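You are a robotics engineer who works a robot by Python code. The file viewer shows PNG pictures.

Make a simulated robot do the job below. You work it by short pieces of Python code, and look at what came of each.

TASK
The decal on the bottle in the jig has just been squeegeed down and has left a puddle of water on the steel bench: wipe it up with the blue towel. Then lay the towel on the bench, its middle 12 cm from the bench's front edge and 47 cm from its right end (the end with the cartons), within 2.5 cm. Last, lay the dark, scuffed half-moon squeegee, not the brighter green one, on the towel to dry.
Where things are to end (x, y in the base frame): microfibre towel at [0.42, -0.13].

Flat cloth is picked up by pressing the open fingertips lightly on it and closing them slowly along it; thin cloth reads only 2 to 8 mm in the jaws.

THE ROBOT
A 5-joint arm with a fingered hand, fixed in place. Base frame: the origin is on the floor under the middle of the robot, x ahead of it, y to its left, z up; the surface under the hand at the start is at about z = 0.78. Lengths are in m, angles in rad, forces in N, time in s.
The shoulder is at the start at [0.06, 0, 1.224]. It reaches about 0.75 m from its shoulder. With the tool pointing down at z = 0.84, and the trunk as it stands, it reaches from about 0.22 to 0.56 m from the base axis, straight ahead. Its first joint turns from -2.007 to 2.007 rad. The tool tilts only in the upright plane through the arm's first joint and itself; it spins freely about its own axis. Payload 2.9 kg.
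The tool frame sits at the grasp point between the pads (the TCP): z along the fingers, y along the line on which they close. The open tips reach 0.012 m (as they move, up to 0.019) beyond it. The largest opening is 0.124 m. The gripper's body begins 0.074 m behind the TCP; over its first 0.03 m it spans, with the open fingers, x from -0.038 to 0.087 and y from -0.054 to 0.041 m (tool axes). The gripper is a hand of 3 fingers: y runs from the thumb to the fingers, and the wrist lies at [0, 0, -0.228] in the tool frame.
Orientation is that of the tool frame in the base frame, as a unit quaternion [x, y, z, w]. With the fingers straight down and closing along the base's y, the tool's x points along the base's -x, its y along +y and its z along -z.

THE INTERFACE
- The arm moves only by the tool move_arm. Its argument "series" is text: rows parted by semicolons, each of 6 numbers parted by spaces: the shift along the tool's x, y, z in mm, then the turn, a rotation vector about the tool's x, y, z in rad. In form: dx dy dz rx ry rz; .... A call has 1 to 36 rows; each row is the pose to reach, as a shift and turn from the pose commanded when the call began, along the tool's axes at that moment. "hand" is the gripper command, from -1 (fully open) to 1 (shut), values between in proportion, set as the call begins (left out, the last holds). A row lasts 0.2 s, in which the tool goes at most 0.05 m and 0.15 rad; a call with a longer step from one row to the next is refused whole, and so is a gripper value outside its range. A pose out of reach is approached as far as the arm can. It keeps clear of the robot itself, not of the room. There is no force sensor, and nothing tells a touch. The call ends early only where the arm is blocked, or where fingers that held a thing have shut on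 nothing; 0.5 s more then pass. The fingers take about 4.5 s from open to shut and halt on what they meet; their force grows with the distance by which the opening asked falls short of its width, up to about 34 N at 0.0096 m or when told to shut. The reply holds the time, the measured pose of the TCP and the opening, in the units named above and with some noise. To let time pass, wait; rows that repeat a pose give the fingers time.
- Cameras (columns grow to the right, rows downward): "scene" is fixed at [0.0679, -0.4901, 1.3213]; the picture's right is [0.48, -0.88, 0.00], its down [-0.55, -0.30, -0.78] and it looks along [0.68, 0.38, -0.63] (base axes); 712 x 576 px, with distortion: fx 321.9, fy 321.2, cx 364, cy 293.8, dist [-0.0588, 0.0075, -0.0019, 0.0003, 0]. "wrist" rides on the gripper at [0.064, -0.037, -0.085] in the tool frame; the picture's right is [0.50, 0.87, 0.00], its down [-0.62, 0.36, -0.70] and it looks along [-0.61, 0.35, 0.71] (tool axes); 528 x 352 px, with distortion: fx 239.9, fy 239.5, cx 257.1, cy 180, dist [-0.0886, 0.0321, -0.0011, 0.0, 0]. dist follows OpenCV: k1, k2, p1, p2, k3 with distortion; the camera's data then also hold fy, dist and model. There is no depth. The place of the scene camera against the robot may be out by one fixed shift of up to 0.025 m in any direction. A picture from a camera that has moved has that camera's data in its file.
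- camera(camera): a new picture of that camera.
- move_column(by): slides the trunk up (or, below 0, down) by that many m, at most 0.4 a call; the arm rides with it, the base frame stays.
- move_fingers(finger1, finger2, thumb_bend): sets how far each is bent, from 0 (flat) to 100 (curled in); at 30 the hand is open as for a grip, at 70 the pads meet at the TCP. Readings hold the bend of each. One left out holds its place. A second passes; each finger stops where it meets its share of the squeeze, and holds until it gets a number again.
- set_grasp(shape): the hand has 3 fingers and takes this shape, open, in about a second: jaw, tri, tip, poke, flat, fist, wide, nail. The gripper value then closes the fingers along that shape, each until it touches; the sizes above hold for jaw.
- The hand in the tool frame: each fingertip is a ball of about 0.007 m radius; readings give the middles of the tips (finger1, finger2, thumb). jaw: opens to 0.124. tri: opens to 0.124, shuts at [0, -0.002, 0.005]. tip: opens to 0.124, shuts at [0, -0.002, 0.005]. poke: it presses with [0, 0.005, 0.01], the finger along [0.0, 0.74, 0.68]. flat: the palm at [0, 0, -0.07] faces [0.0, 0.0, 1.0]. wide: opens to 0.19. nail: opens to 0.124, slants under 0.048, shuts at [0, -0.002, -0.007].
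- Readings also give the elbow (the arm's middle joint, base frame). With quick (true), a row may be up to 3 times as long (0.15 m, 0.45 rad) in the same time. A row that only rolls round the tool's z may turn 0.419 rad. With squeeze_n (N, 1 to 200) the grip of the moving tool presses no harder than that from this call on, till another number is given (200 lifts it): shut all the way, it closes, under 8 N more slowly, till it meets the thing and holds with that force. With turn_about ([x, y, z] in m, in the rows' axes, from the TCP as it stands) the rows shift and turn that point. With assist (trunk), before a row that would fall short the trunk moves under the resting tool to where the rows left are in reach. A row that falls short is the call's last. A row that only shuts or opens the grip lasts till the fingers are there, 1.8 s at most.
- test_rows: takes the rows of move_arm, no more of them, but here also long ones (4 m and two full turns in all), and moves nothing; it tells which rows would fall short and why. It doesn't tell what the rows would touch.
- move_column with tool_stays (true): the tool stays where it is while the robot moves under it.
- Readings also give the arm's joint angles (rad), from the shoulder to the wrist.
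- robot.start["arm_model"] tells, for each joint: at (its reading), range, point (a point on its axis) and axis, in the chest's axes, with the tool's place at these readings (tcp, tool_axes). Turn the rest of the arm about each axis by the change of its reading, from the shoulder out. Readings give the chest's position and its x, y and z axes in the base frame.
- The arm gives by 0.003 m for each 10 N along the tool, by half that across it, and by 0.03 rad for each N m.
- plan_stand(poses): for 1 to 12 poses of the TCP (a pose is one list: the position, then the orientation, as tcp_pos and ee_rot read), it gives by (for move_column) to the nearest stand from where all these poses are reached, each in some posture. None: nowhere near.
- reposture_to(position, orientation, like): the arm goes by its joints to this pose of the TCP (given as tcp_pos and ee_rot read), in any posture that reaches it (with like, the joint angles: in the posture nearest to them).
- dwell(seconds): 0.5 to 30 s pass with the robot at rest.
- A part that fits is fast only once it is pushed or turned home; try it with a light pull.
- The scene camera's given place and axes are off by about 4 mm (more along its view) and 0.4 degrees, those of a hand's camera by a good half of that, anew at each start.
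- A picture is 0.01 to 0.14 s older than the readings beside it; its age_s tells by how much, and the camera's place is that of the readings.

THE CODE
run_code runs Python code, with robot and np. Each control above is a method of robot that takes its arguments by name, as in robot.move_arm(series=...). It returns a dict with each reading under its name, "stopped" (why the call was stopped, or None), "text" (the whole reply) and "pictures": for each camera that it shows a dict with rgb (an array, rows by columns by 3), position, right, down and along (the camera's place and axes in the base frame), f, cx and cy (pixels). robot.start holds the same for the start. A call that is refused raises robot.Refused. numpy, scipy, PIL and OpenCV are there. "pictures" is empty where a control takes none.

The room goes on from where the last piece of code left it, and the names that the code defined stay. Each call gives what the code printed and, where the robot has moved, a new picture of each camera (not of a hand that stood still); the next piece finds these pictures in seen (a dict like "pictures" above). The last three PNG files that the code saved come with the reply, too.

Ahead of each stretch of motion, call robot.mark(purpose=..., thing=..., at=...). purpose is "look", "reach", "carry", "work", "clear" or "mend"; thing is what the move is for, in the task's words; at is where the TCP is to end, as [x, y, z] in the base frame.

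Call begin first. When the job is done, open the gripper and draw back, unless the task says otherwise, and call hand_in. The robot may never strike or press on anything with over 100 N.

Request:
begin()

```text
The code runs in /workdir/runs/start0.
clock: 0.0
tcp_pos: [0.3623, 0.1288, 1.0755]
ee_rot: [0.0, 1.0, -0.001, 0.001]
opening: 0.124
shape: jaw
bend: [30.0, 30.0, 30.0]
fingertips: [[0.0588, 0.034, 0.0051], [-0.0593, 0.0343, 0.0051], [-0.0002, -0.069, 0.0048]]
joint angles: [-0.398, 0.492, 0.0, 2.018, 0.0, 0.632, -1.173]
elbow: [0.2174, 0.0645, 1.4666]
trunk travel left (down, up): [-0.765, 0.225]
chest position: [0.0003, 0.0023, 1.2247]
chest axes: [[1.0, -0.0002, -0.0004], [0.0002, 1.0, -0.0016], [0.0004, 0.0016, 1.0]]
at 0 s; pictures: scene, wrist
```

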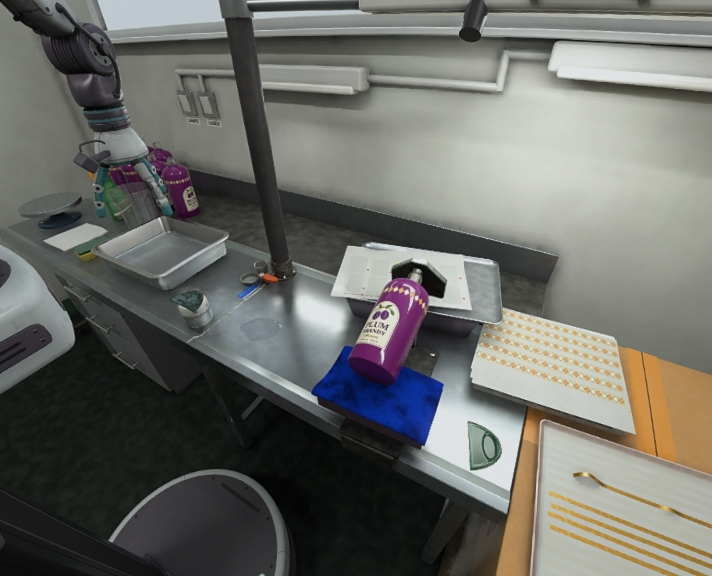

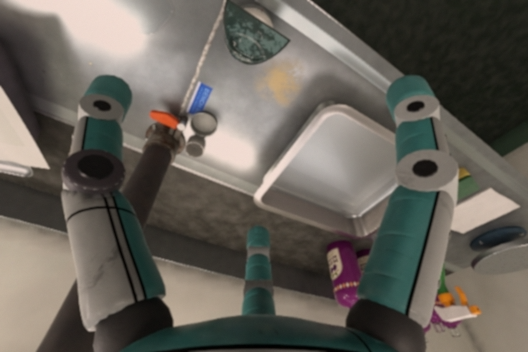

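```python
import cv2
from PIL import Image
S=robot.start
print(S.keys())
for k,v in S.items():
    if k not in('pictures','text'): print(k,v)
for k,p in S['pictures'].items():
    print(k,{a:b for a,b in p.items() if a!='rgb'})
def crop(p,box,s,name):
    im=Image.fromarray(p['rgb']).crop(box)
    im=im.resize((im.width*s,im.height*s),Image.BICUBIC); im.save(name)
sc=S['pictures']['scene']; wr=S['pictures']['wrist']
crop(sc,(290,220,540,500),4,'a.png')
crop(sc,(140,230,360,400),5,'b.png')
crop(wr,(0,0,528,352),2,'c.png')
```

```text
dict_keys(['stopped', 'text', 'clock', 'tcp_pos', 'ee_rot', 'opening', 'shape', 'bend', 'fingertips', 'joint angles', 'elbow', 'trunk travel left (down, up)', 'chest position', 'chest axes', 'pictures', 'arm_model'])
stopped None
clock 0.0
tcp_pos [0.3623, 0.1288, 1.0755]
ee_rot [0.0, 1.0, -0.001, 0.001]
opening 0.124
shape jaw
bend [30.0, 30.0, 30.0]
fingertips [[0.0588, 0.034, 0.0051], [-0.0593, 0.0343, 0.0051], [-0.0002, -0.069, 0.0048]]
joint angles [-0.398, 0.492, 0.0, 2.018, 0.0, 0.632, -1.173]
elbow [0.2174, 0.0645, 1.4666]
trunk travel left (down, up) [-0.765, 0.225]
chest position [0.0003, 0.0023, 1.2247]
chest axes [[1.0, -0.0002, -0.0004], [0.0002, 1.0, -0.0016], [0.0004, 0.0016, 1.0]]
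arm_model {'at': [-0.39846, 0.49148, 0.0, 2.0183, 0.0, 0.63163, -1.17216], 'range': [[-1.95477, 1.95477], [-0.31416, 2.70526], [0.0, 0.0], [0.03491, 2.56563], [0.0, 0.0], [-2.00713, 2.00713], [-3.00197, 3.00197]], 'point': [[0.0595, -0.0018, -0.0999], [0.0595, -0.002, 0.0001], [0.0978, 0.014, 0.0779], [0.214, 0.0627, 0.2438], [0.2779, 0.0897, 0.2049], [0.3617, 0.1251, 0.0808], [0.3617, 0.1252, 0.0108]], 'axis': [[0.0004, 0.0016, -1.0], [-0.388, 0.9216, 0.0013], [0.0, 0.0, 0.0], [-0.388, 0.9216, 0.0013], [0.0, 0.0, 0.0], [-0.388, 0.9216, 0.0013], [0.0006, 0.0017, -1.0]], 'slides': [False, False, False, False, False, False, False], 'tcp': [0.3618, 0.1255, -0.1473], 'tool_axes': [[-1.0, 0.0002, -0.0006], [0.0002, 1.0, 0.0017], [0.0006, 0.0017, -1.0]]}
scene {'position': array([ 0.0679, -0.4901,  1.3213]), 'right': array([ 0.4837, -0.8753,  0.    ]), 'down': array([-0.549 , -0.3034, -0.7788]), 'along': array([ 0.6817,  0.3767, -0.6273]), 'f': 321.9, 'cx': 364.0, 'cy': 293.8, 'fy': 321.2, 'dist': array([-0.0588,  0.0075, -0.0019,  0.0003,  0.    ]), 'model': 'radial', 'age_s': 0.09}
wrist {'position': array([0.2992, 0.0925, 1.1602]), 'right': array([-0.4998,  0.8661, -0.0014]), 'down': array([0.6181, 0.3578, 0.6998]), 'along': array([ 0.6067,  0.3489, -0.7143]), 'f': 239.9, 'cx': 257.1, 'cy': 180.0, 'fy': 239.5, 'dist': array([-0.0886,  0.0321, -0.0011,  0.    ,  0.    ]), 'model': 'radial', 'age_s': 0.029}
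at 0 s; pictures: a.png, b.png, c.png
```

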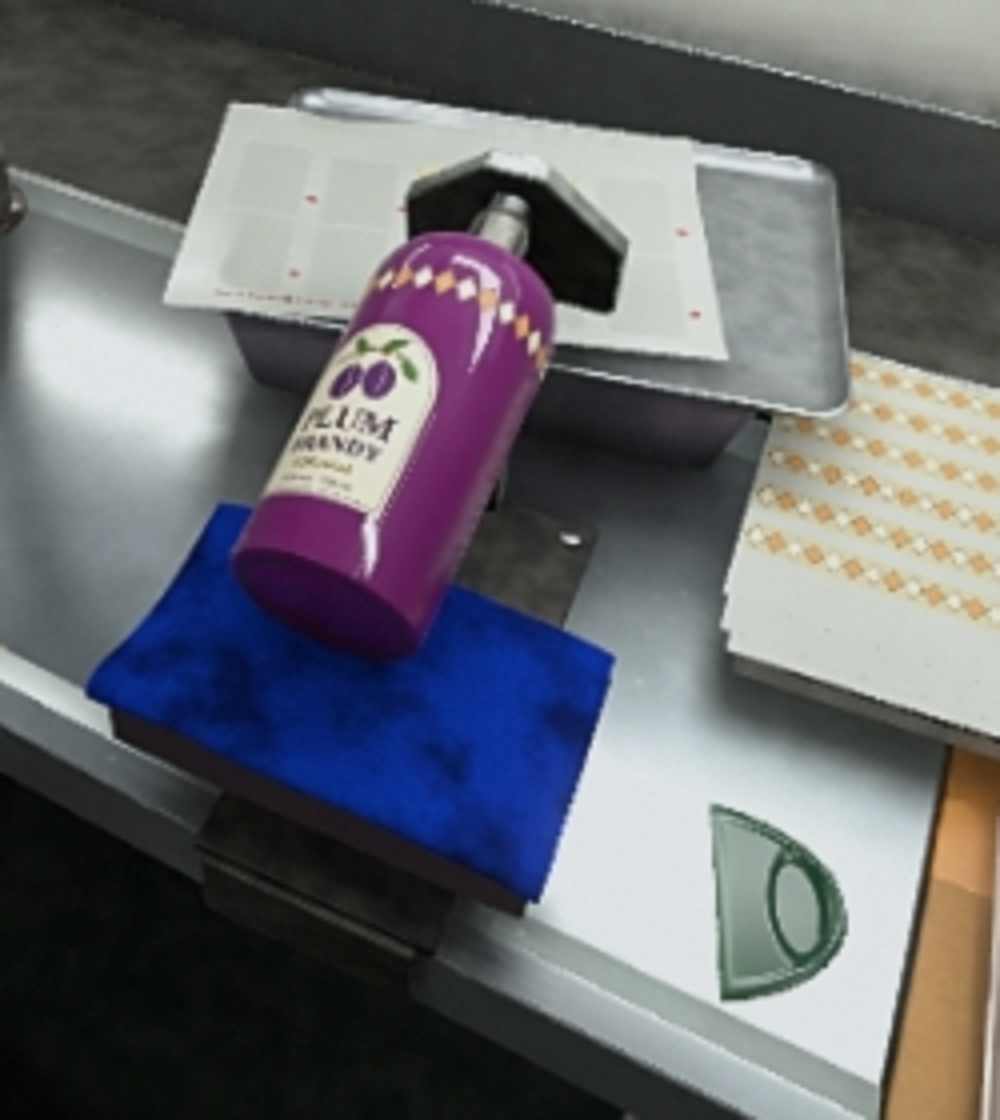

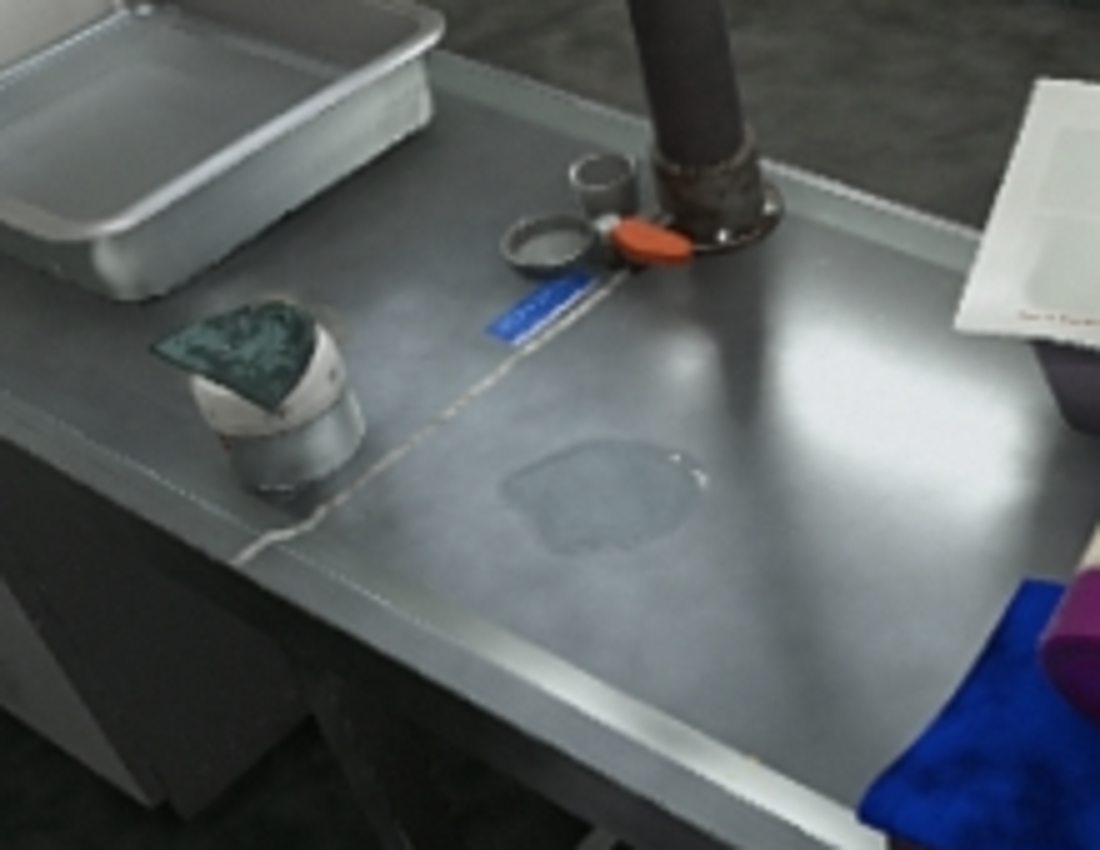

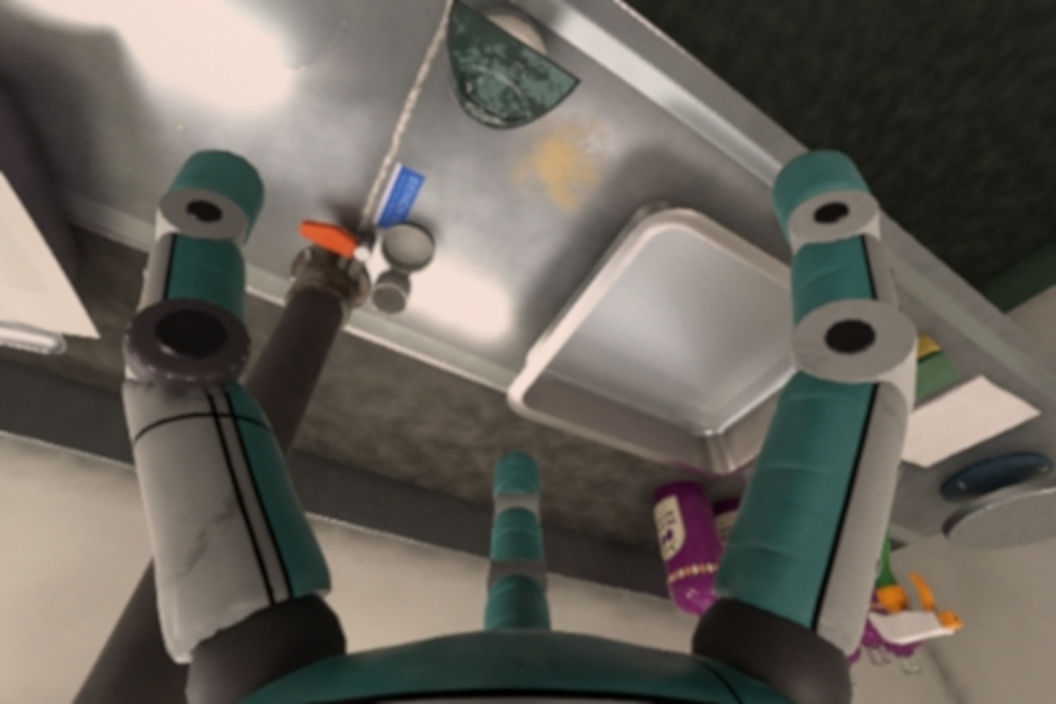

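```python
def KD(p):
    return np.array([[p['f'],0,p['cx']],[0,p['fy'],p['cy']],[0,0,1.]]), np.array(p['dist'],float)
def Rc(p):
    R=np.stack([p['right'],p['down'],p['along']],1).astype(float)
    U,_,V=np.linalg.svd(R); return U@V
def ray(p,uv):
    K,D=KD(p)
    n=cv2.undistortPointsIter(np.array([[uv]],float),K,D,None,None,(3,100,1e-9))[0,0]
    d=Rc(p)@np.array([n[0],n[1],1.]); return np.array(p['position'],float),d/np.linalg.norm(d)
def onz(p,uv,z):
    o,d=ray(p,uv); return o+d*(z-o[2])/d[2]
def proj(p,X):
    K,D=KD(p); X=np.atleast_2d(np.array(X,float))
    Xc=(X-p['position'])@Rc(p)
    return cv2.projectPoints(Xc,np.zeros(3),np.zeros(3),K,D)[0][:,0]
def tri(*obs):
    A=np.zeros((3,3));b=np.zeros(3);rs=[]
    for p,uv in obs:
        o,d=ray(p,uv);M=np.eye(3)-np.outer(d,d);A+=M;b+=M@o;rs.append((o,M))
    X=np.linalg.solve(A,b)
    return X.round(4),[round(float(np.linalg.norm(M@(X-o))),4) for o,M in rs]
def ortho(p,z,xr,yr,res=0.001,name=None,grid=0.05):
    # top view: up = +x, left = +y
    xs=np.arange(xr[1],xr[0],-res);ys=np.arange(yr[1],yr[0],-res)
    X,Y=np.meshgrid(xs,ys,indexing='ij')
    P=np.stack([X,Y,np.full_like(X,z)],-1).reshape(-1,3)
    Xc=(P-p['position'])@Rc(p)
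    K,D=KD(p)
    a=Xc[:,0]/Xc[:,2];b=Xc[:,1]/Xc[:,2];r2=a*a+b*b
    k=1+D[0]*r2+D[1]*r2*r2
    u=(a*k+2*D[2]*a*b+D[3]*(r2+2*a*a))*K[0,0]+K[0,2]
    v=(b*k+D[2]*(r2+2*b*b)+2*D[3]*a*b)*K[1,1]+K[1,2]
    u[Xc[:,2]<0.01]=-100
    im=cv2.remap(p['rgb'],u.reshape(X.shape).astype('f4'),v.reshape(X.shape).astype('f4'),cv2.INTER_CUBIC)
    im=np.ascontiguousarray(im)
    if grid:
        ov=im.copy()
        for gx in np.arange(np.ceil(xr[0]/grid)*grid,xr[1],grid):
            r=int(round((xr[1]-gx)/res));cv2.line(ov,(0,r),(im.shape[1],r),(255,255,0),1);cv2.putText(im,'%.2f'%gx,(2,r-2),0,0.4,(255,60,60),1);cv2.putText(ov,'%.2f'%gx,(2,r-2),0,0.4,(255,60,60),1)
        for gy in np.arange(np.ceil(yr[0]/grid)*grid,yr[1],grid):
            c=int(round((yr[1]-gy)/res));cv2.line(ov,(c,0),(c,im.shape[0]),(255,255,0),1);cv2.putText(im,'%.2f'%gy,(c+2,12),0,0.4,(255,60,60),1);cv2.putText(ov,'%.2f'%gy,(c+2,12),0,0.4,(255,60,60),1)
        im=cv2.addWeighted(im,0.7,ov,0.3,0)
    if name: Image.fromarray(im).save(name)
    return im
np.set_printoptions(precision=4,suppress=True)
B=lambda u,v:(140+(u+.5)/5-.5,230+(v+.5)/5-.5)
A_=lambda u,v:(290+(u+.5)/4-.5,220+(v+.5)/4-.5)
C=lambda u,v:((u+.5)/2-.5,(v+.5)/2-.5)
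print('sq corner L',tri((sc,B(150,348)),(wr,C(580,82))))
print('sq corner R',tri((sc,B(274,411)),(wr,C(456,-2))))
print('label',tri((sc,B(486,328)),(wr,C(426,176))),tri((sc,B(516,346)),(wr,C(401,165))))
print('orange tip',tri((sc,B(692,252)),(wr,C(301,227))))
print('lid',tri((sc,B(548,240)),(wr,C(408,246))))
print('cap',tri((sc,B(603,170)),(wr,C(390,298))))
ortho(sc,0.78,(0.2,0.85),(-0.7,0.4),0.001,'a.png')
ortho(wr,0.78,(0.2,0.85),(-0.4,0.6),0.001,'b.png')
```

```text
sq corner L (array([0.3392, 0.1613, 0.8624]), [0.0043, 0.0043])
sq corner R (array([0.3407, 0.0827, 0.8563]), [0.0024, 0.0024])
label (array([0.4686, 0.1092, 0.7991]), [0.0014, 0.0014]) (array([0.4703, 0.0893, 0.795 ]), [0.0, 0.0])
orange tip (array([0.5496, 0.0364, 0.8191]), [0.0037, 0.0037])
lid (array([0.5265, 0.1189, 0.8136]), [0.003, 0.003])
cap (array([0.5767, 0.1232, 0.8265]), [0.0045, 0.0045])
at 0 s; pictures: a.png, b.png
```

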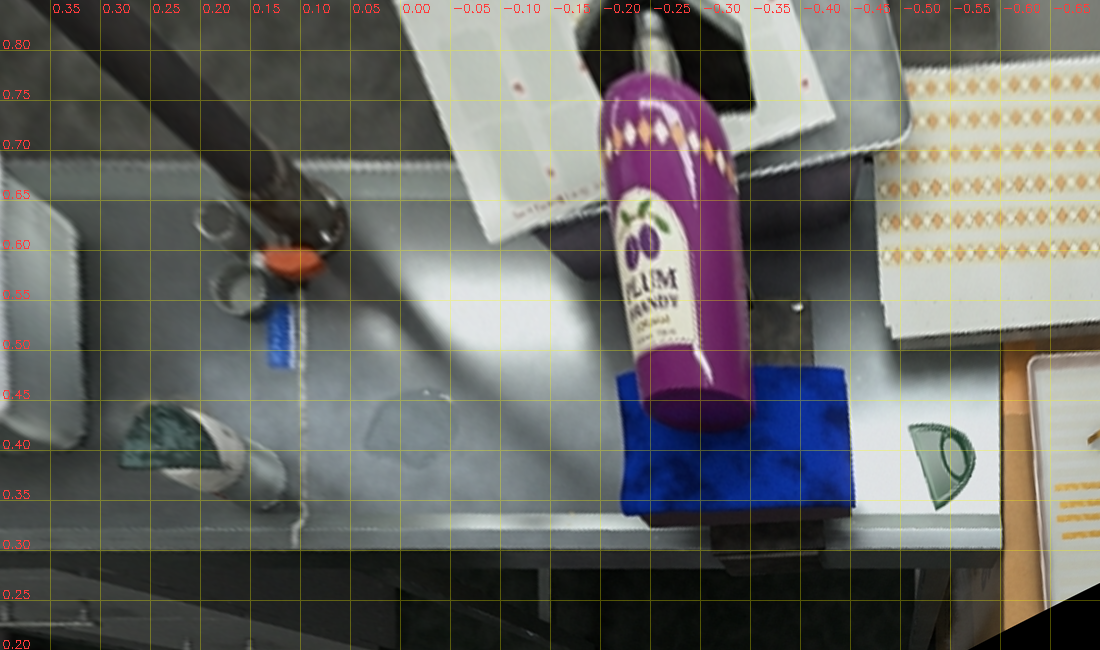

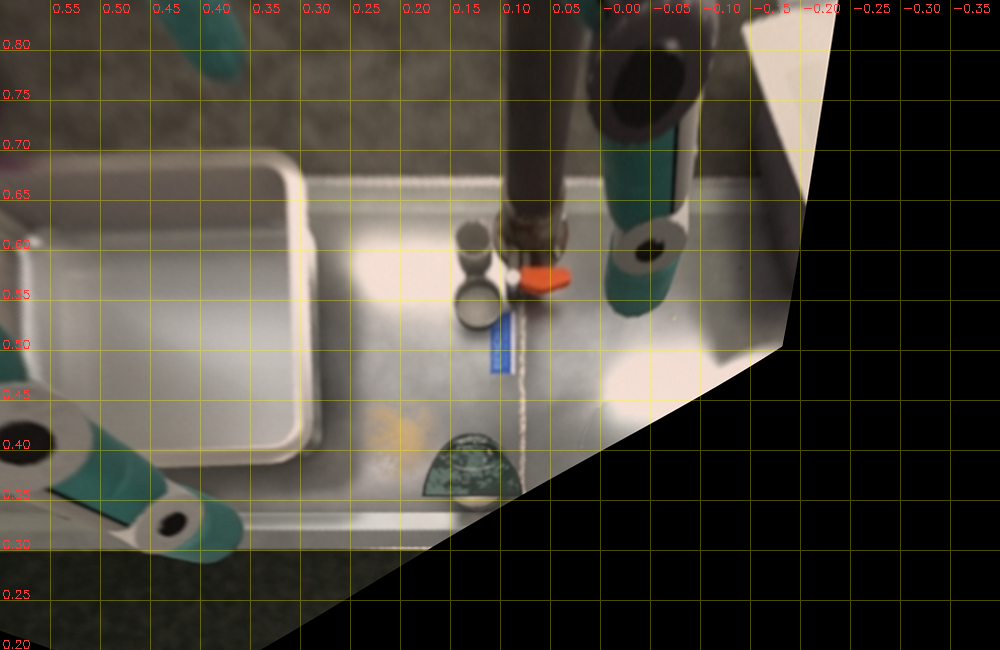

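```python
from scipy.spatial.transform import Rotation as Ro
def avg(cam,n=6):
    ps=[robot.camera(camera=cam)['pictures'][cam] for _ in range(n)]
    p=dict(ps[-1]); p['rgb']=np.mean([q['rgb'] for q in ps],0).round().astype('u1')
    for k in('position','right','down','along'): p[k]=np.mean([q[k] for q in ps],0)
    return p
sc0=avg('scene'); wr0=avg('wrist')
def tips(r):
    return np.array(r['tcp_pos'])+Ro.from_quat(r['ee_rot']).apply(r['fingertips'])
def crop(p,box,s,name,pts=None,gam=1):
    a=p['rgb']
    if gam!=1: a=(255*(a/255.)**gam).astype('u1')
    im=Image.fromarray(a).crop(box)
    im=np.array(im.resize((im.width*s,im.height*s),Image.BICUBIC))
    if pts is not None:
        for u,v in proj(p,pts):
            cv2.circle(im,(int(round((u-box[0]+.5)*s-.5)),int(round((v-box[1]+.5)*s-.5))),3,(255,0,0),-1)
    Image.fromarray(im).save(name)
print(tips(S),proj(sc0,tips(S)))
crop(sc0,(60,100,200,240),7,'a.png',tips(S),0.7)
crop(sc0,(295,320,465,470),6,'b.png',None,0.55)
crop(sc0,(160,275,230,345),12,'c.png',None,0.7)
```

```text
[[0.3035 0.1628 1.0702]
 [0.4216 0.1631 1.0705]
 [0.3625 0.0598 1.0708]] [[112.8168 221.0893]
 [169.0931 197.8511]
 [175.3949 219.366 ]]
at 0 s; pictures: a.png, b.png, c.png
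```

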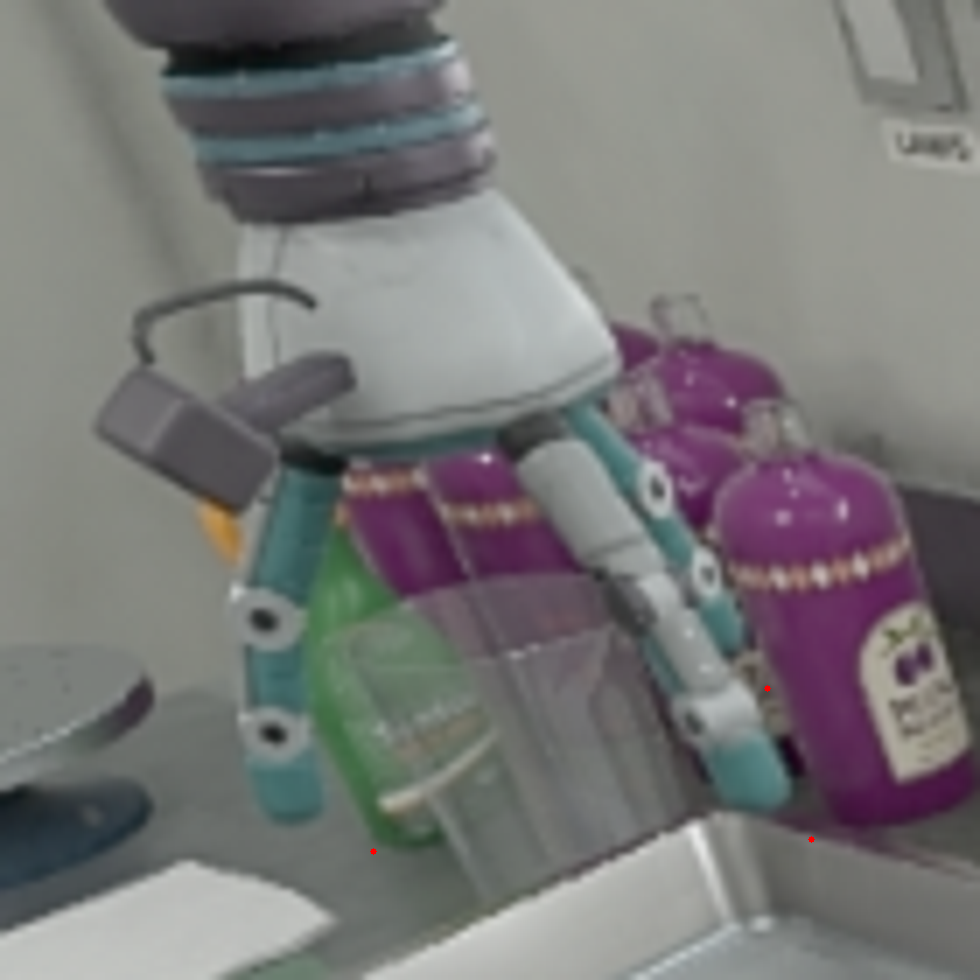

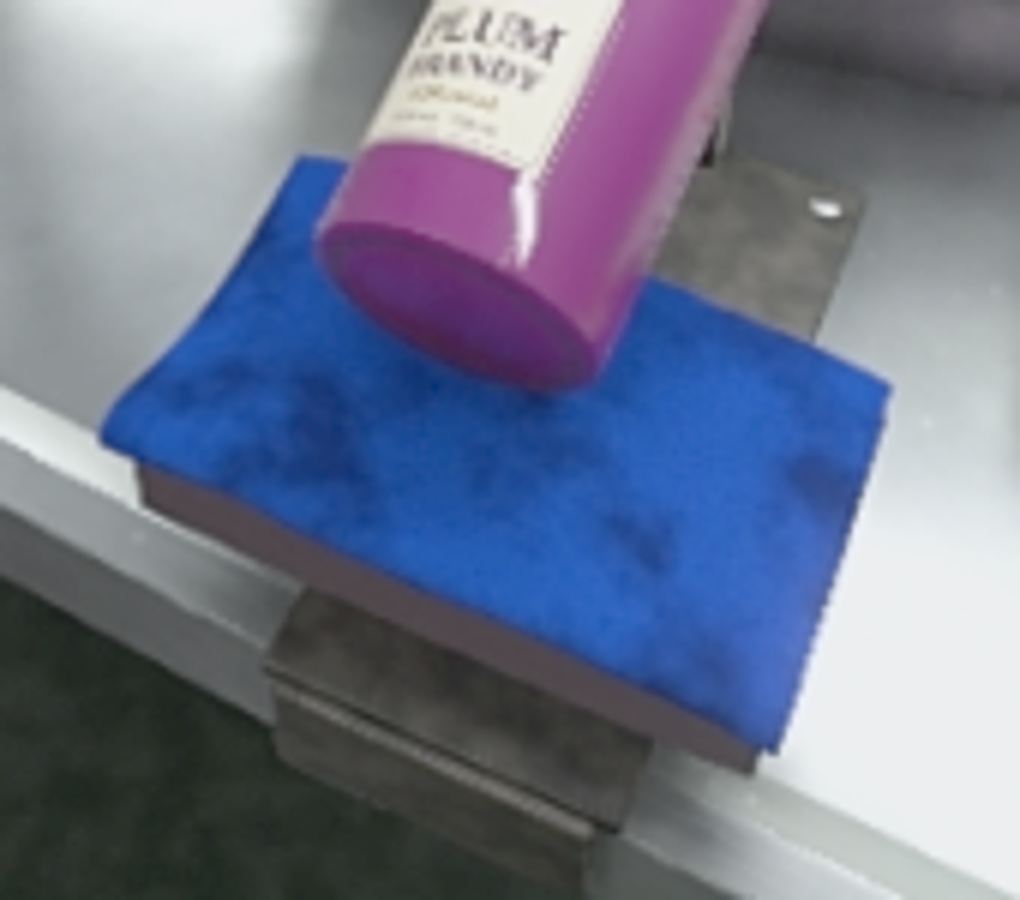

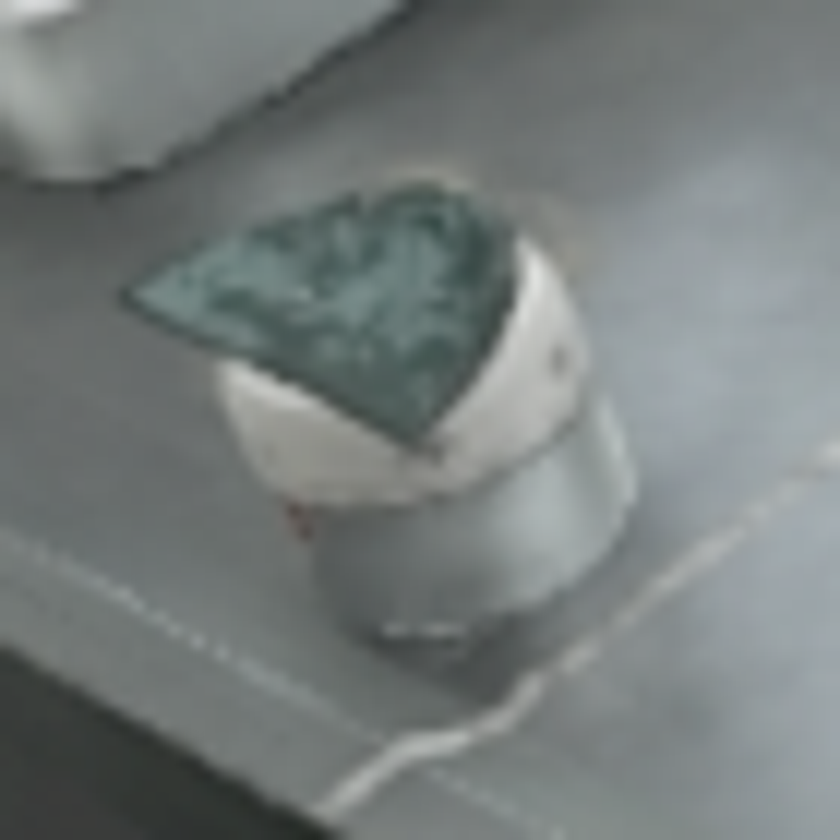

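```python
from scipy.optimize import least_squares
def cp(box,s): return lambda u,v:(box[0]+(u+.5)/s-.5,box[1]+(v+.5)/s-.5)
H=cp((60,100),7); Q=cp((160,275),12)
known=[(tips(S)[0],H(291,798),1.),(tips(S)[2],H(757,783),1.),(tips(S)[1],H(719,632),2.)]
pairs=[(Q(120,297),wr0,C(580,82),None),(Q(418,453),wr0,C(456,-2),None),(B(486,328),wr0,C(426,176),0.78),(B(516,346),wr0,C(397,164),0.78),
       (B(692,252),wr0,C(301,227),None),(B(548,240),wr0,C(408,246),None),(B(603,170),wr0,C(390,298),None),(B(606,224),wr0,C(362,253),None)]
def fix(p,x):
    q=dict(p);R=Ro.from_rotvec(x[3:6]);q['position']=np.array(p['position'])+x[:3]
    for k in('right','down','along'):q[k]=R.apply(p[k])
    return q
def res(x):
    q=fix(sc0,x);r=[]
    for X,uv,s in known: r+=list((proj(q,X)[0]-uv)/s)
    for uv,w,uw,z in pairs:
        X=onz(w,uw,z) if z else tri_((q,uv),(w,uw))
        r+=list((proj(q,X)[0]-uv)/1.5)+list((proj(w,X)[0]-uw)/1.5)
    r+=list(x[:3]/0.02)+list(x[3:6]/0.005)
    return np.array(r)
def tri_(*obs):
    A=np.zeros((3,3));b=np.zeros(3)
    for p,uv in obs:
        o,d=ray(p,uv);M=np.eye(3)-np.outer(d,d);A+=M;b+=M@o
    return np.linalg.solve(A,b)
sol=least_squares(res,np.zeros(6),x_scale=0.01);XS=sol.x;print(XS,sol.fun.round(1))
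q=fix(sc0,XS)
for uv,w,uw,z in pairs: print(tri((q,uv),(w,uw)))
ortho(q,0.78,(0.2,0.85),(-0.7,0.4),0.001,'a.png')
T=cp((295,320),6)
for z in(0.78,0.79,0.80,0.81,0.82,0.83,0.84):
    print(z,[onz(q,T(*uv),z)[:2].round(3) for uv in[(100,440),(298,157),(892,385),(778,752),(143,503),(752,775),(264,665),(620,830),(305,590),(652,742),(866,192)]])
```

```text
[ 0.0128  0.008  -0.021  -0.0013  0.0029 -0.0011] [ 0.9 -0.4 -0.6 -0.2 -0.4 -0.   0.2 -0.1  0.3 -0.2 -0.   0.  -0.1  0.1
 -0.4  0.6  0.   0.   0.6 -0.2  0.   0.  -0.1  0.2 -0.2  0.3 -0.2  0.3
 -0.3  0.4 -0.2  0.3 -0.3  0.5  0.  -0.   0.  -0.1  0.6  0.4 -1.  -0.3
  0.6 -0.2]
(array([0.3455, 0.1645, 0.8431]), [0.0006, 0.0006])
(array([0.3455, 0.0813, 0.8399]), [0.0001, 0.0001])
(array([0.4766, 0.1101, 0.7814]), [0.0013, 0.0013])
(array([0.4764, 0.0864, 0.7813]), [0.001, 0.001])
(array([0.5564, 0.0349, 0.8052]), [0.001, 0.001])
(array([0.5363, 0.1206, 0.7954]), [0.0013, 0.0013])
(array([0.5874, 0.1252, 0.8086]), [0.0015, 0.0015])
(array([0.5513, 0.0879, 0.8092]), [0.0002, 0.0002])
0.78 [array([ 0.337, -0.228]), array([ 0.467, -0.221]), array([ 0.475, -0.438]), array([ 0.344, -0.449]), array([ 0.325, -0.253]), array([ 0.335, -0.446]), array([ 0.299, -0.313]), array([ 0.304, -0.42 ]), array([ 0.324, -0.311]), array([ 0.331, -0.418]), array([ 0.549, -0.404])]
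0.79 [array([ 0.332, -0.233]), array([ 0.46 , -0.226]), array([ 0.468, -0.439]), array([ 0.339, -0.45 ]), array([ 0.32 , -0.257]), array([ 0.33 , -0.446]), array([ 0.294, -0.316]), array([ 0.3  , -0.421]), array([ 0.319, -0.314]), array([ 0.326, -0.419]), array([ 0.54 , -0.406])]
0.8 [array([ 0.327, -0.238]), array([ 0.452, -0.231]), array([ 0.46, -0.44]), array([ 0.334, -0.451]), array([ 0.315, -0.262]), array([ 0.325, -0.447]), array([ 0.29 , -0.319]), array([ 0.296, -0.423]), array([ 0.315, -0.317]), array([ 0.321, -0.42 ]), array([ 0.531, -0.407])]
0.81 [array([ 0.322, -0.243]), array([ 0.445, -0.236]), array([ 0.452, -0.441]), array([ 0.329, -0.451]), array([ 0.311, -0.266]), array([ 0.32 , -0.448]), array([ 0.286, -0.322]), array([ 0.292, -0.424]), array([ 0.31 , -0.321]), array([ 0.316, -0.422]), array([ 0.522, -0.409])]
0.82 [array([ 0.317, -0.248]), array([ 0.437, -0.241]), array([ 0.445, -0.442]), array([ 0.324, -0.452]), array([ 0.306, -0.27 ]), array([ 0.316, -0.448]), array([ 0.282, -0.326]), array([ 0.287, -0.425]), array([ 0.305, -0.324]), array([ 0.311, -0.423]), array([ 0.513, -0.41 ])]
0.83 [array([ 0.312, -0.253]), array([ 0.43 , -0.246]), array([ 0.437, -0.442]), array([ 0.319, -0.453]), array([ 0.301, -0.275]), array([ 0.311, -0.449]), array([ 0.278, -0.329]), array([ 0.283, -0.426]), array([ 0.301, -0.327]), array([ 0.307, -0.424]), array([ 0.504, -0.412])]
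0.84 [array([ 0.307, -0.258]), array([ 0.422, -0.251]), array([ 0.43 , -0.443]), array([ 0.314, -0.453]), array([ 0.297, -0.279]), array([ 0.306, -0.45 ]), array([ 0.273, -0.332]), array([ 0.279, -0.427]), array([ 0.296, -0.33 ]), array([ 0.302, -0.425]), array([ 0.495, -0.413])]
at 0 s; pictures: a.png
```

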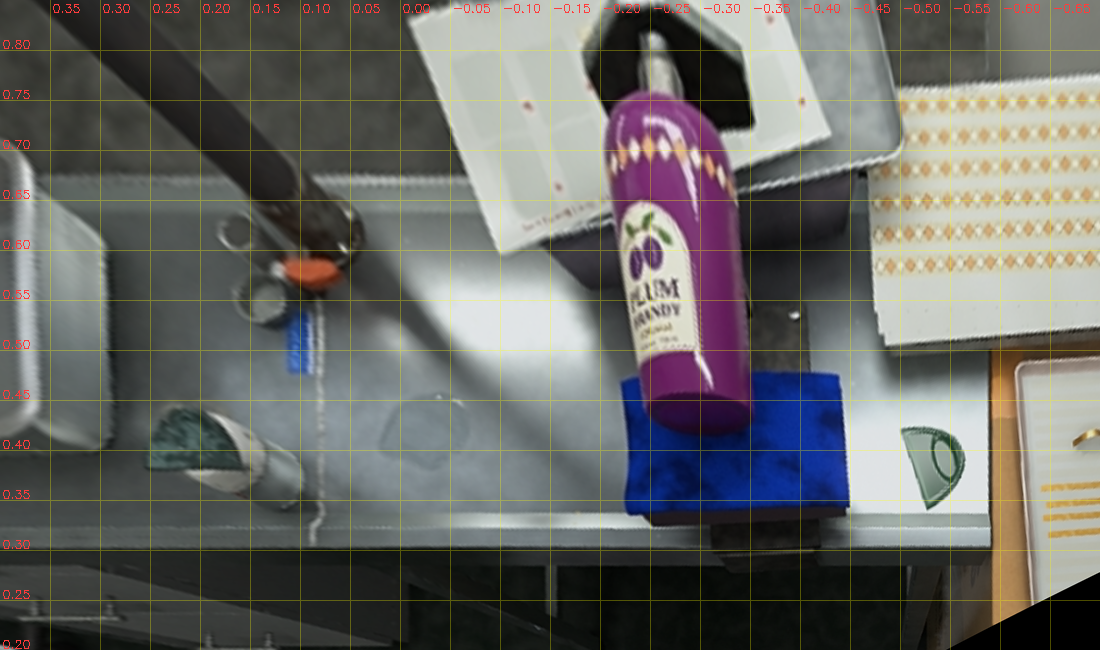

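```python
from scipy.spatial.transform import Slerp
R0=Ro.from_quat([0,1,0,0])
def ori(yaw,tilt=0,pos=None):
    R=Ro.from_euler('z',yaw,degrees=True)*R0
    if tilt:
        h=np.arctan2(pos[1],pos[0]-0.06)
        R=Ro.from_rotvec(np.radians(tilt)*np.array([np.sin(h),-np.cos(h),0]))*R   # + : fingers point outward
    return R
cmd={'p':np.array(S['tcp_pos'],float),'R':R0}
last=S
def rows_of(poses):
    out=[]
    for p,R in poses:
        d=cmd['R'].inv().apply(np.array(p)-cmd['p'])*1000; rv=(cmd['R'].inv()*R).as_rotvec()
        out.append('%.2f %.2f %.2f %.4f %.4f %.4f'%(*d,*rv))
    return '; '.join(out)
def seg(p0,Ra,p1,Rb,step=0.03,rstep=0.12,n=None,ease=True):
    p0=np.array(p0,float);p1=np.array(p1,float)
    k=1.25 if ease else 1
    if n is None: n=max(1,int(np.ceil(k*max(np.linalg.norm(p1-p0)/step,(Ra.inv()*Rb).magnitude()/rstep))))
    t=np.arange(1,n+1)/n
    if ease: t=0.5*t+0.5*(3*t*t-2*t**3)
    sl=Slerp([0,1],Ro.concatenate([Ra,Rb]))
    return [(p0+(p1-p0)*s,sl(min(1,s))) for s in t]
def show(r):
    print('t',r['clock'],'stopped',r['stopped'],'tcp',r['tcp_pos'],'err mm',((np.array(r['tcp_pos'])-cmd['p'])*1000).round(1),'rot err',(Ro.from_quat(r['ee_rot'])*cmd['R'].inv()).as_rotvec().round(3),'open',r['opening'],'bend',r['bend'])
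def run(poses,**kw):
    global last
    r=robot.move_arm(series=rows_of(poses),**kw)
    cmd['p']=np.array(poses[-1][0],float);cmd['R']=poses[-1][1]
    last=r;show(r)
    if r['stopped']: print(r['text'])
    return r
def go(p,R=None,step=0.03,rstep=0.12,n=None,**kw):
    return run(seg(cmd['p'],cmd['R'],p,cmd['R'] if R is None else R,step,rstep,n),**kw)
P=[0.375,-0.15,0.99]
ps=seg(cmd['p'],cmd['R'],P,ori(-120),0.035,0.14)
print(robot.test_rows(series=rows_of(ps))['text'])
robot.mark(purpose='reach',thing='blue towel',at=P)
r=run(ps)
print(r['text'])
wr1=avg('wrist');sc1=avg('scene');r1=r
crop(wr1,(0,0,528,352),2,'a.png',None,0.8)
crop(fix(sc1,XS),(180,140,440,400),4,'b.png',tips(r),0.8)
```

```text
every row is in reach
fingertips at the last pose, as now bent (base frame): [[0.434, -0.117, 0.986], [0.375, -0.219, 0.986], [0.315, -0.116, 0.986]]
t 4.7 stopped None tcp [0.3737, -0.1516, 0.9878] err mm [-1.3 -1.6 -2.2] rot err [-0.003 -0.002  0.002] open 0.124 bend [30.0, 30.0, 30.0]
clock: 4.7
tcp_pos: [0.3737, -0.1516, 0.9878]
ee_rot: [0.866, 0.501, 0.0, 0.002]
opening: 0.124
shape: jaw
bend: [30.0, 30.0, 30.0]
fingertips: [[0.0588, 0.034, 0.0051], [-0.0593, 0.0343, 0.0051], [-0.0002, -0.069, 0.0048]]
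joint angles: [0.449, 0.771, 0.0, 1.965, 0.0, 0.4, 0.075]
elbow: [0.2664, -0.0992, 1.411]
joints allow a turn about the tool's z of: [2.793, -2.967]
trunk travel left (down, up): [-0.765, 0.225]
chest position: [0.0009, 0.0005, 1.2245]
chest axes: [[1.0, 0.0, -0.0006], [0.0, 1.0, -0.0004], [0.0006, 0.0004, 1.0]]
at 5 s; pictures: scene, wrist, a.png, b.png
```

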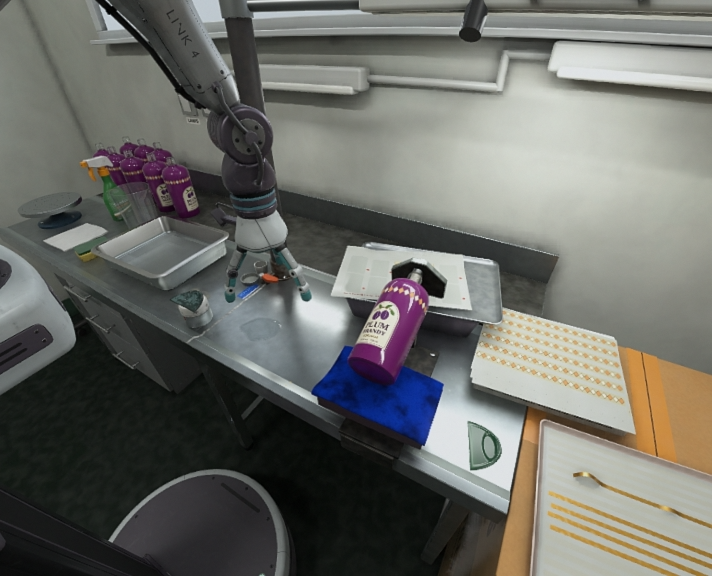

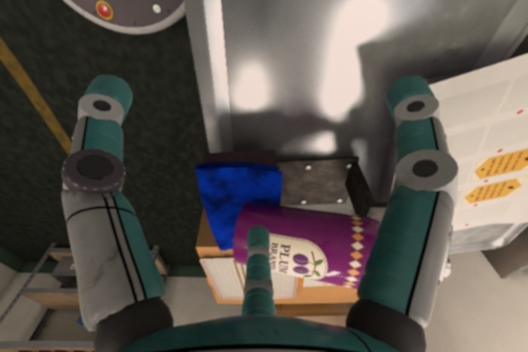

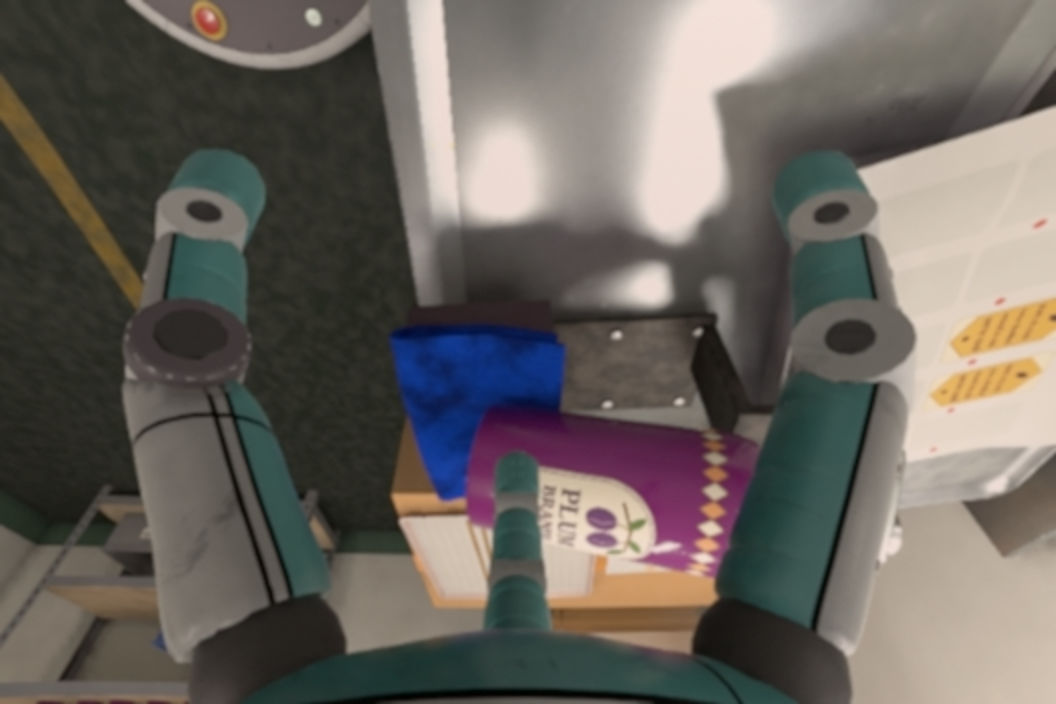

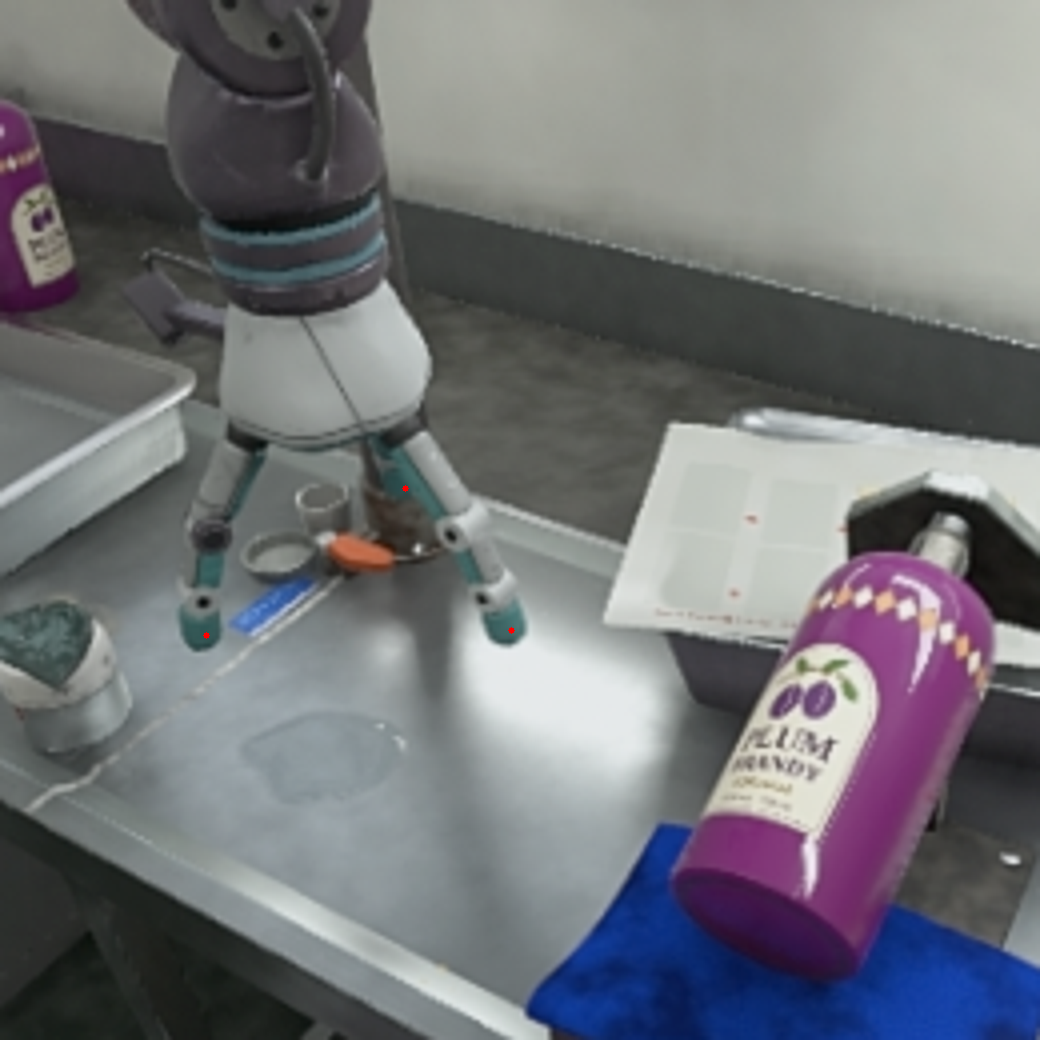

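```python
crop(wr1,(180,135,390,305),6,'a.png',None,0.6)
crop(sc1,(335,255,455,395),8,'b.png',None,0.7)
```

```text
at 5 s; pictures: a.png, b.png
```

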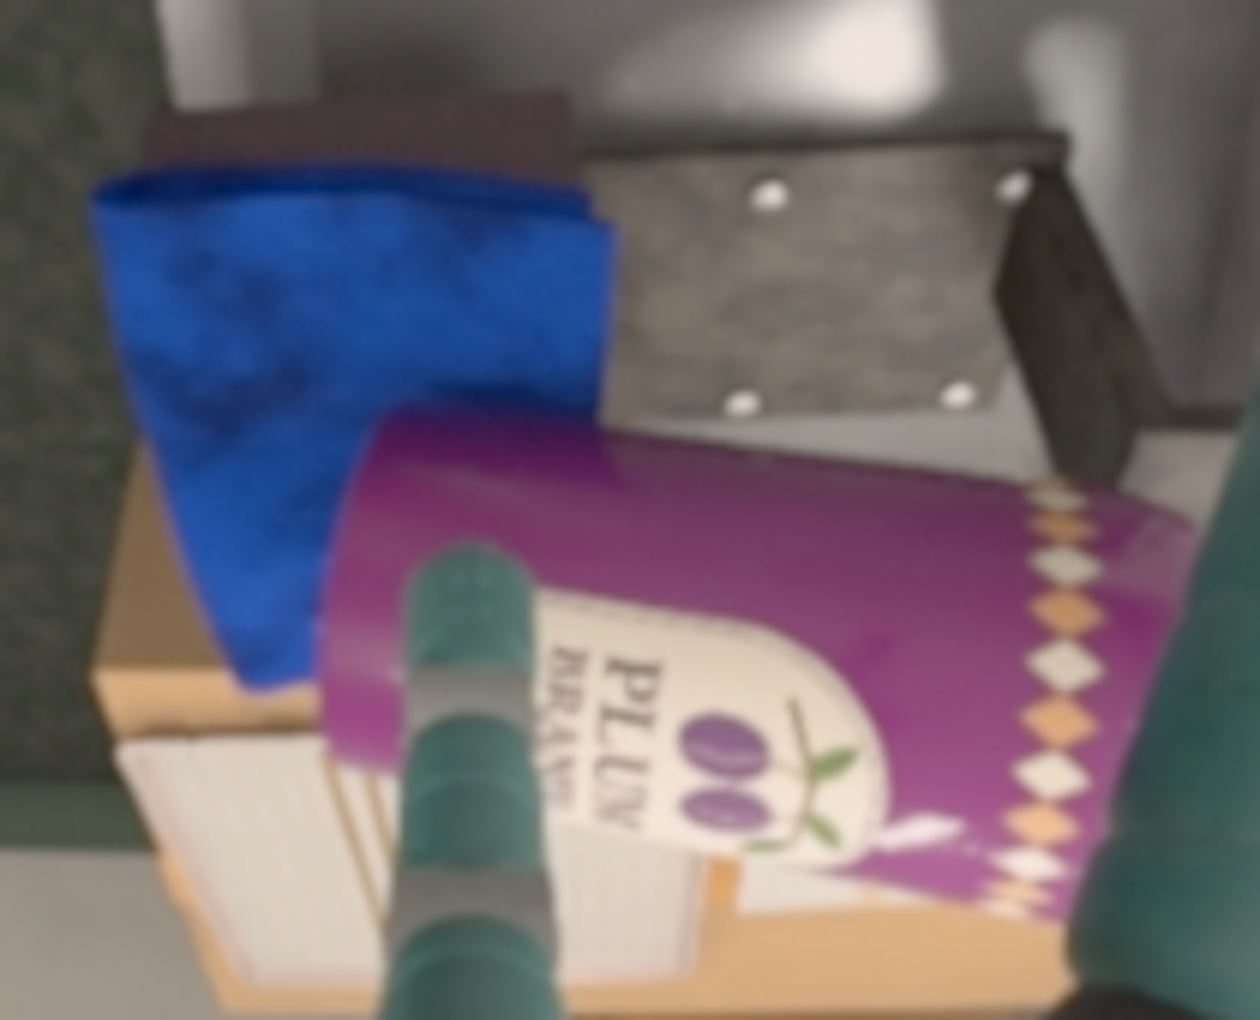

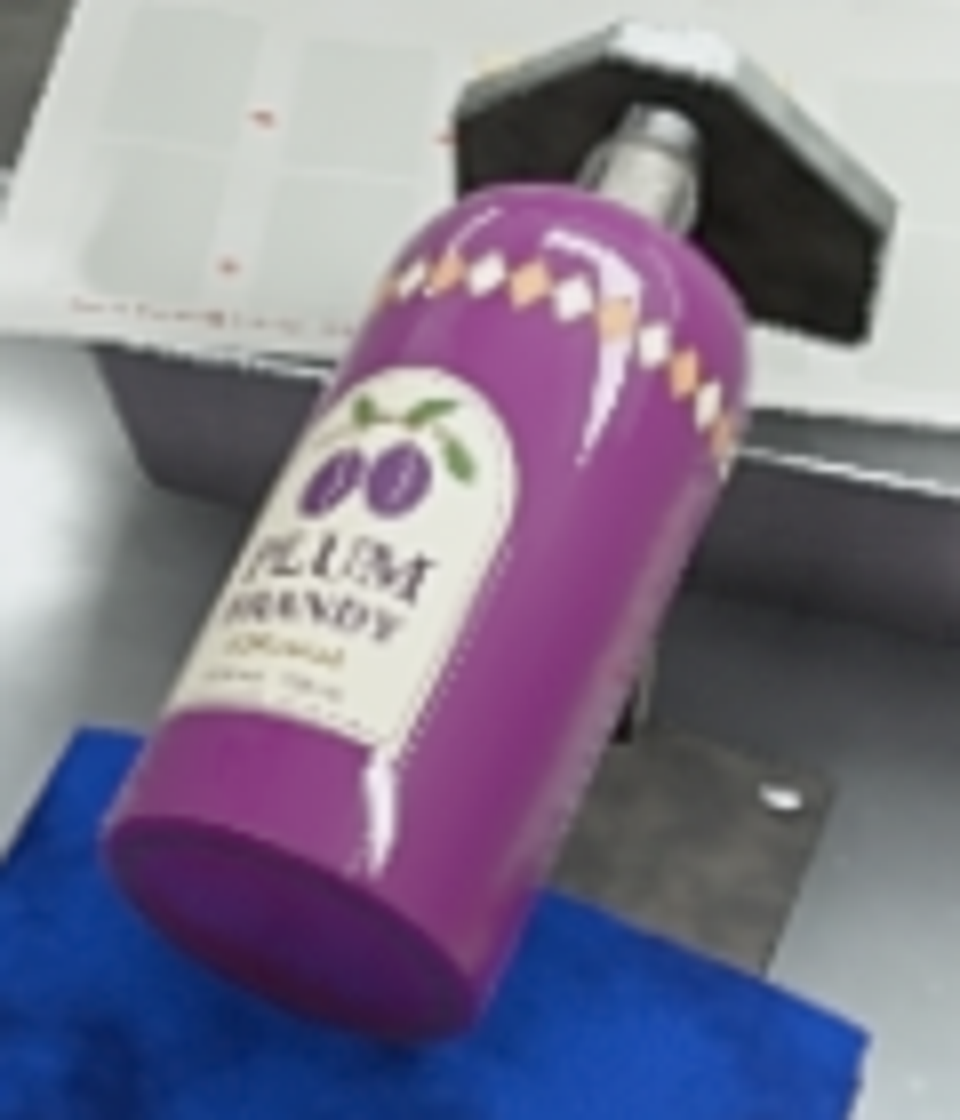

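```python
W=cp((180,135),6);E=cp((335,255),8);G=cp((180,140),4)
known+= [(tips(r1)[2],G(201,633),1.),(tips(r1)[1],G(507,627),1.)]
pairs+=[(T(102,440),wr1,W(92,200),None),(T(298,157),wr1,W(615,228),None),(T(778,752),wr1,W(247,692),None),(E(781,795),wr1,W(743,403),None),
        (E(330,482),wr1,W(723,745),None),(E(399,478),wr1,W(724,809),None)]
def fixw(p,x):
    q=dict(p);Rm=Rc(p);q['position']=np.array(p['position'])+Rm@x[:3]
    Rn=Rm@Ro.from_rotvec(x[3:6]).as_matrix()
    q['right'],q['down'],q['along']=Rn.T
    return q
def res(x):
    q=fix(sc0,x);r=[]
    for X,uv,s in known: r+=list((proj(q,X)[0]-uv)/s)
    for uv,w,uw,z in pairs:
        w=fixw(w,x[6:])
        X=onz(w,uw,z) if z else tri_((q,uv),(w,uw))
        r+=list((proj(q,X)[0]-uv)/1.)+list((proj(w,X)[0]-uw)/1.)
    r+=list(x[:3]/0.02)+list(x[3:6]/0.005)+list(x[6:9]/0.002)+list(x[9:]/0.003)
    return np.array(r)
sol=least_squares(res,np.zeros(12),x_scale=0.01);XS=sol.x[:6];XW=sol.x[6:];print(XS,XW,sol.fun.round(1))
q=fix(sc0,XS);w1=fixw(wr1,XW)
for uv,w,uw,z in pairs: print(tri((q,uv),(fixw(w,XW),uw)))
print('block FL bottom',tri((q,T(143,503)),(w1,W(160,112))))
print('block back-left bottom',[onz(w1,W(568,95),z) for z in(0.78,0.79)])
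# bottle cylinder from silhouettes
sil=[(q,E(112,825)),(q,E(250,490)),(q,E(345,360)),(q,E(487,1010)),(q,E(600,770)),(q,E(715,500)),(w1,W(420,410)),(w1,W(700,440)),(w1,W(1000,478)),(w1,W(340,765)),(w1,W(700,850)),(w1,W(950,902))]
def rb(x):
    a=np.array([0.4,x[0],x[1]]);u=np.array([1,x[2],x[3]]);u/=np.linalg.norm(u);r=[]
    for p,uv in sil:
        o,d=ray(p,uv);n=np.cross(d,u);n/=np.linalg.norm(n);r.append(abs((o-a)@n)-x[4])
    return r
sb=least_squares(rb,[-0.33,0.9,0,0.2,0.04]);print(sb.x,sb.fun)
o,d=ray(q,E(295,928));print('base centre',o+d*(sb.x[0]-o[1])/d[1])
```

```text
[ 0.0173  0.0028 -0.0226  0.0075  0.0135  0.0019] [-0.0002 -0.0003 -0.0037 -0.0026  0.0048  0.0046] [ 0.5  0.3 -1.6 -0.3 -0.7  0.   0.2 -0.2 -0.2 -0.6  0.1 -0.1  0.2 -0.2
 -0.2  0.1 -0.3  0.3 -0.4  0.4  0.   0.   1.  -0.8  0.   0.  -0.   0.
 -0.   0.  -0.1  0.1 -0.2  0.2 -0.1  0.1 -0.1  0.2  0.2 -0.4  0.3 -0.6
  0.7 -0.4 -1.  -0.5  1.  -1.1 -1.9 -1.2  2.4 -2.6 -2.3 -1.4 -6.5  8.3
  9.   7.2  0.6 -1.  -1.3 -1.1  0.5 -0.9 -1.1 -1.   0.9  0.1 -1.1  1.5
  2.7  0.4 -0.1 -0.1 -1.9 -0.9  1.6  1.5]
(array([0.3436, 0.1656, 0.8434]), [0.0003, 0.0003])
(array([0.3436, 0.0818, 0.8399]), [0.0005, 0.0005])
(array([0.475 , 0.1115, 0.7802]), [0.0007, 0.0007])
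(array([0.4747, 0.0875, 0.7801]), [0.0015, 0.0015])
(array([0.555 , 0.0356, 0.8035]), [0.0, 0.0])
(array([0.5351, 0.1221, 0.7938]), [0.0005, 0.0005])
(array([0.5866, 0.1266, 0.8069]), [0.0003, 0.0003])
(array([0.5502, 0.089 , 0.8076]), [0.0011, 0.0011])
(array([ 0.299 , -0.2677,  0.8556]), [0.0013, 0.0013])
(array([ 0.4033, -0.2661,  0.8659]), [0.0027, 0.0027])
(array([ 0.307 , -0.4569,  0.8597]), [0.0049, 0.0049])
(array([ 0.4713, -0.3976,  0.8196]), [0.0196, 0.0196])
(array([ 0.4208, -0.3183,  0.9497]), [0.0018, 0.0018])
(array([ 0.4223, -0.3326,  0.9557]), [0.0016, 0.0016])
block FL bottom (array([ 0.3061, -0.2726,  0.8199]), [0.0025, 0.0025])
block back-left bottom [array([ 0.4033, -0.3014,  0.78  ]), array([ 0.4023, -0.2937,  0.79  ])]
[-0.3416  0.9096  0.0616  0.2614  0.0415] [-0.002   0.0043 -0.0009 -0.0016  0.0009  0.0019 -0.0025  0.0001  0.0012
 -0.0022  0.      0.0007]
base centre [ 0.3606 -0.3416  0.8879]
at 5 s; pictures: none, as the robot has not moved
```

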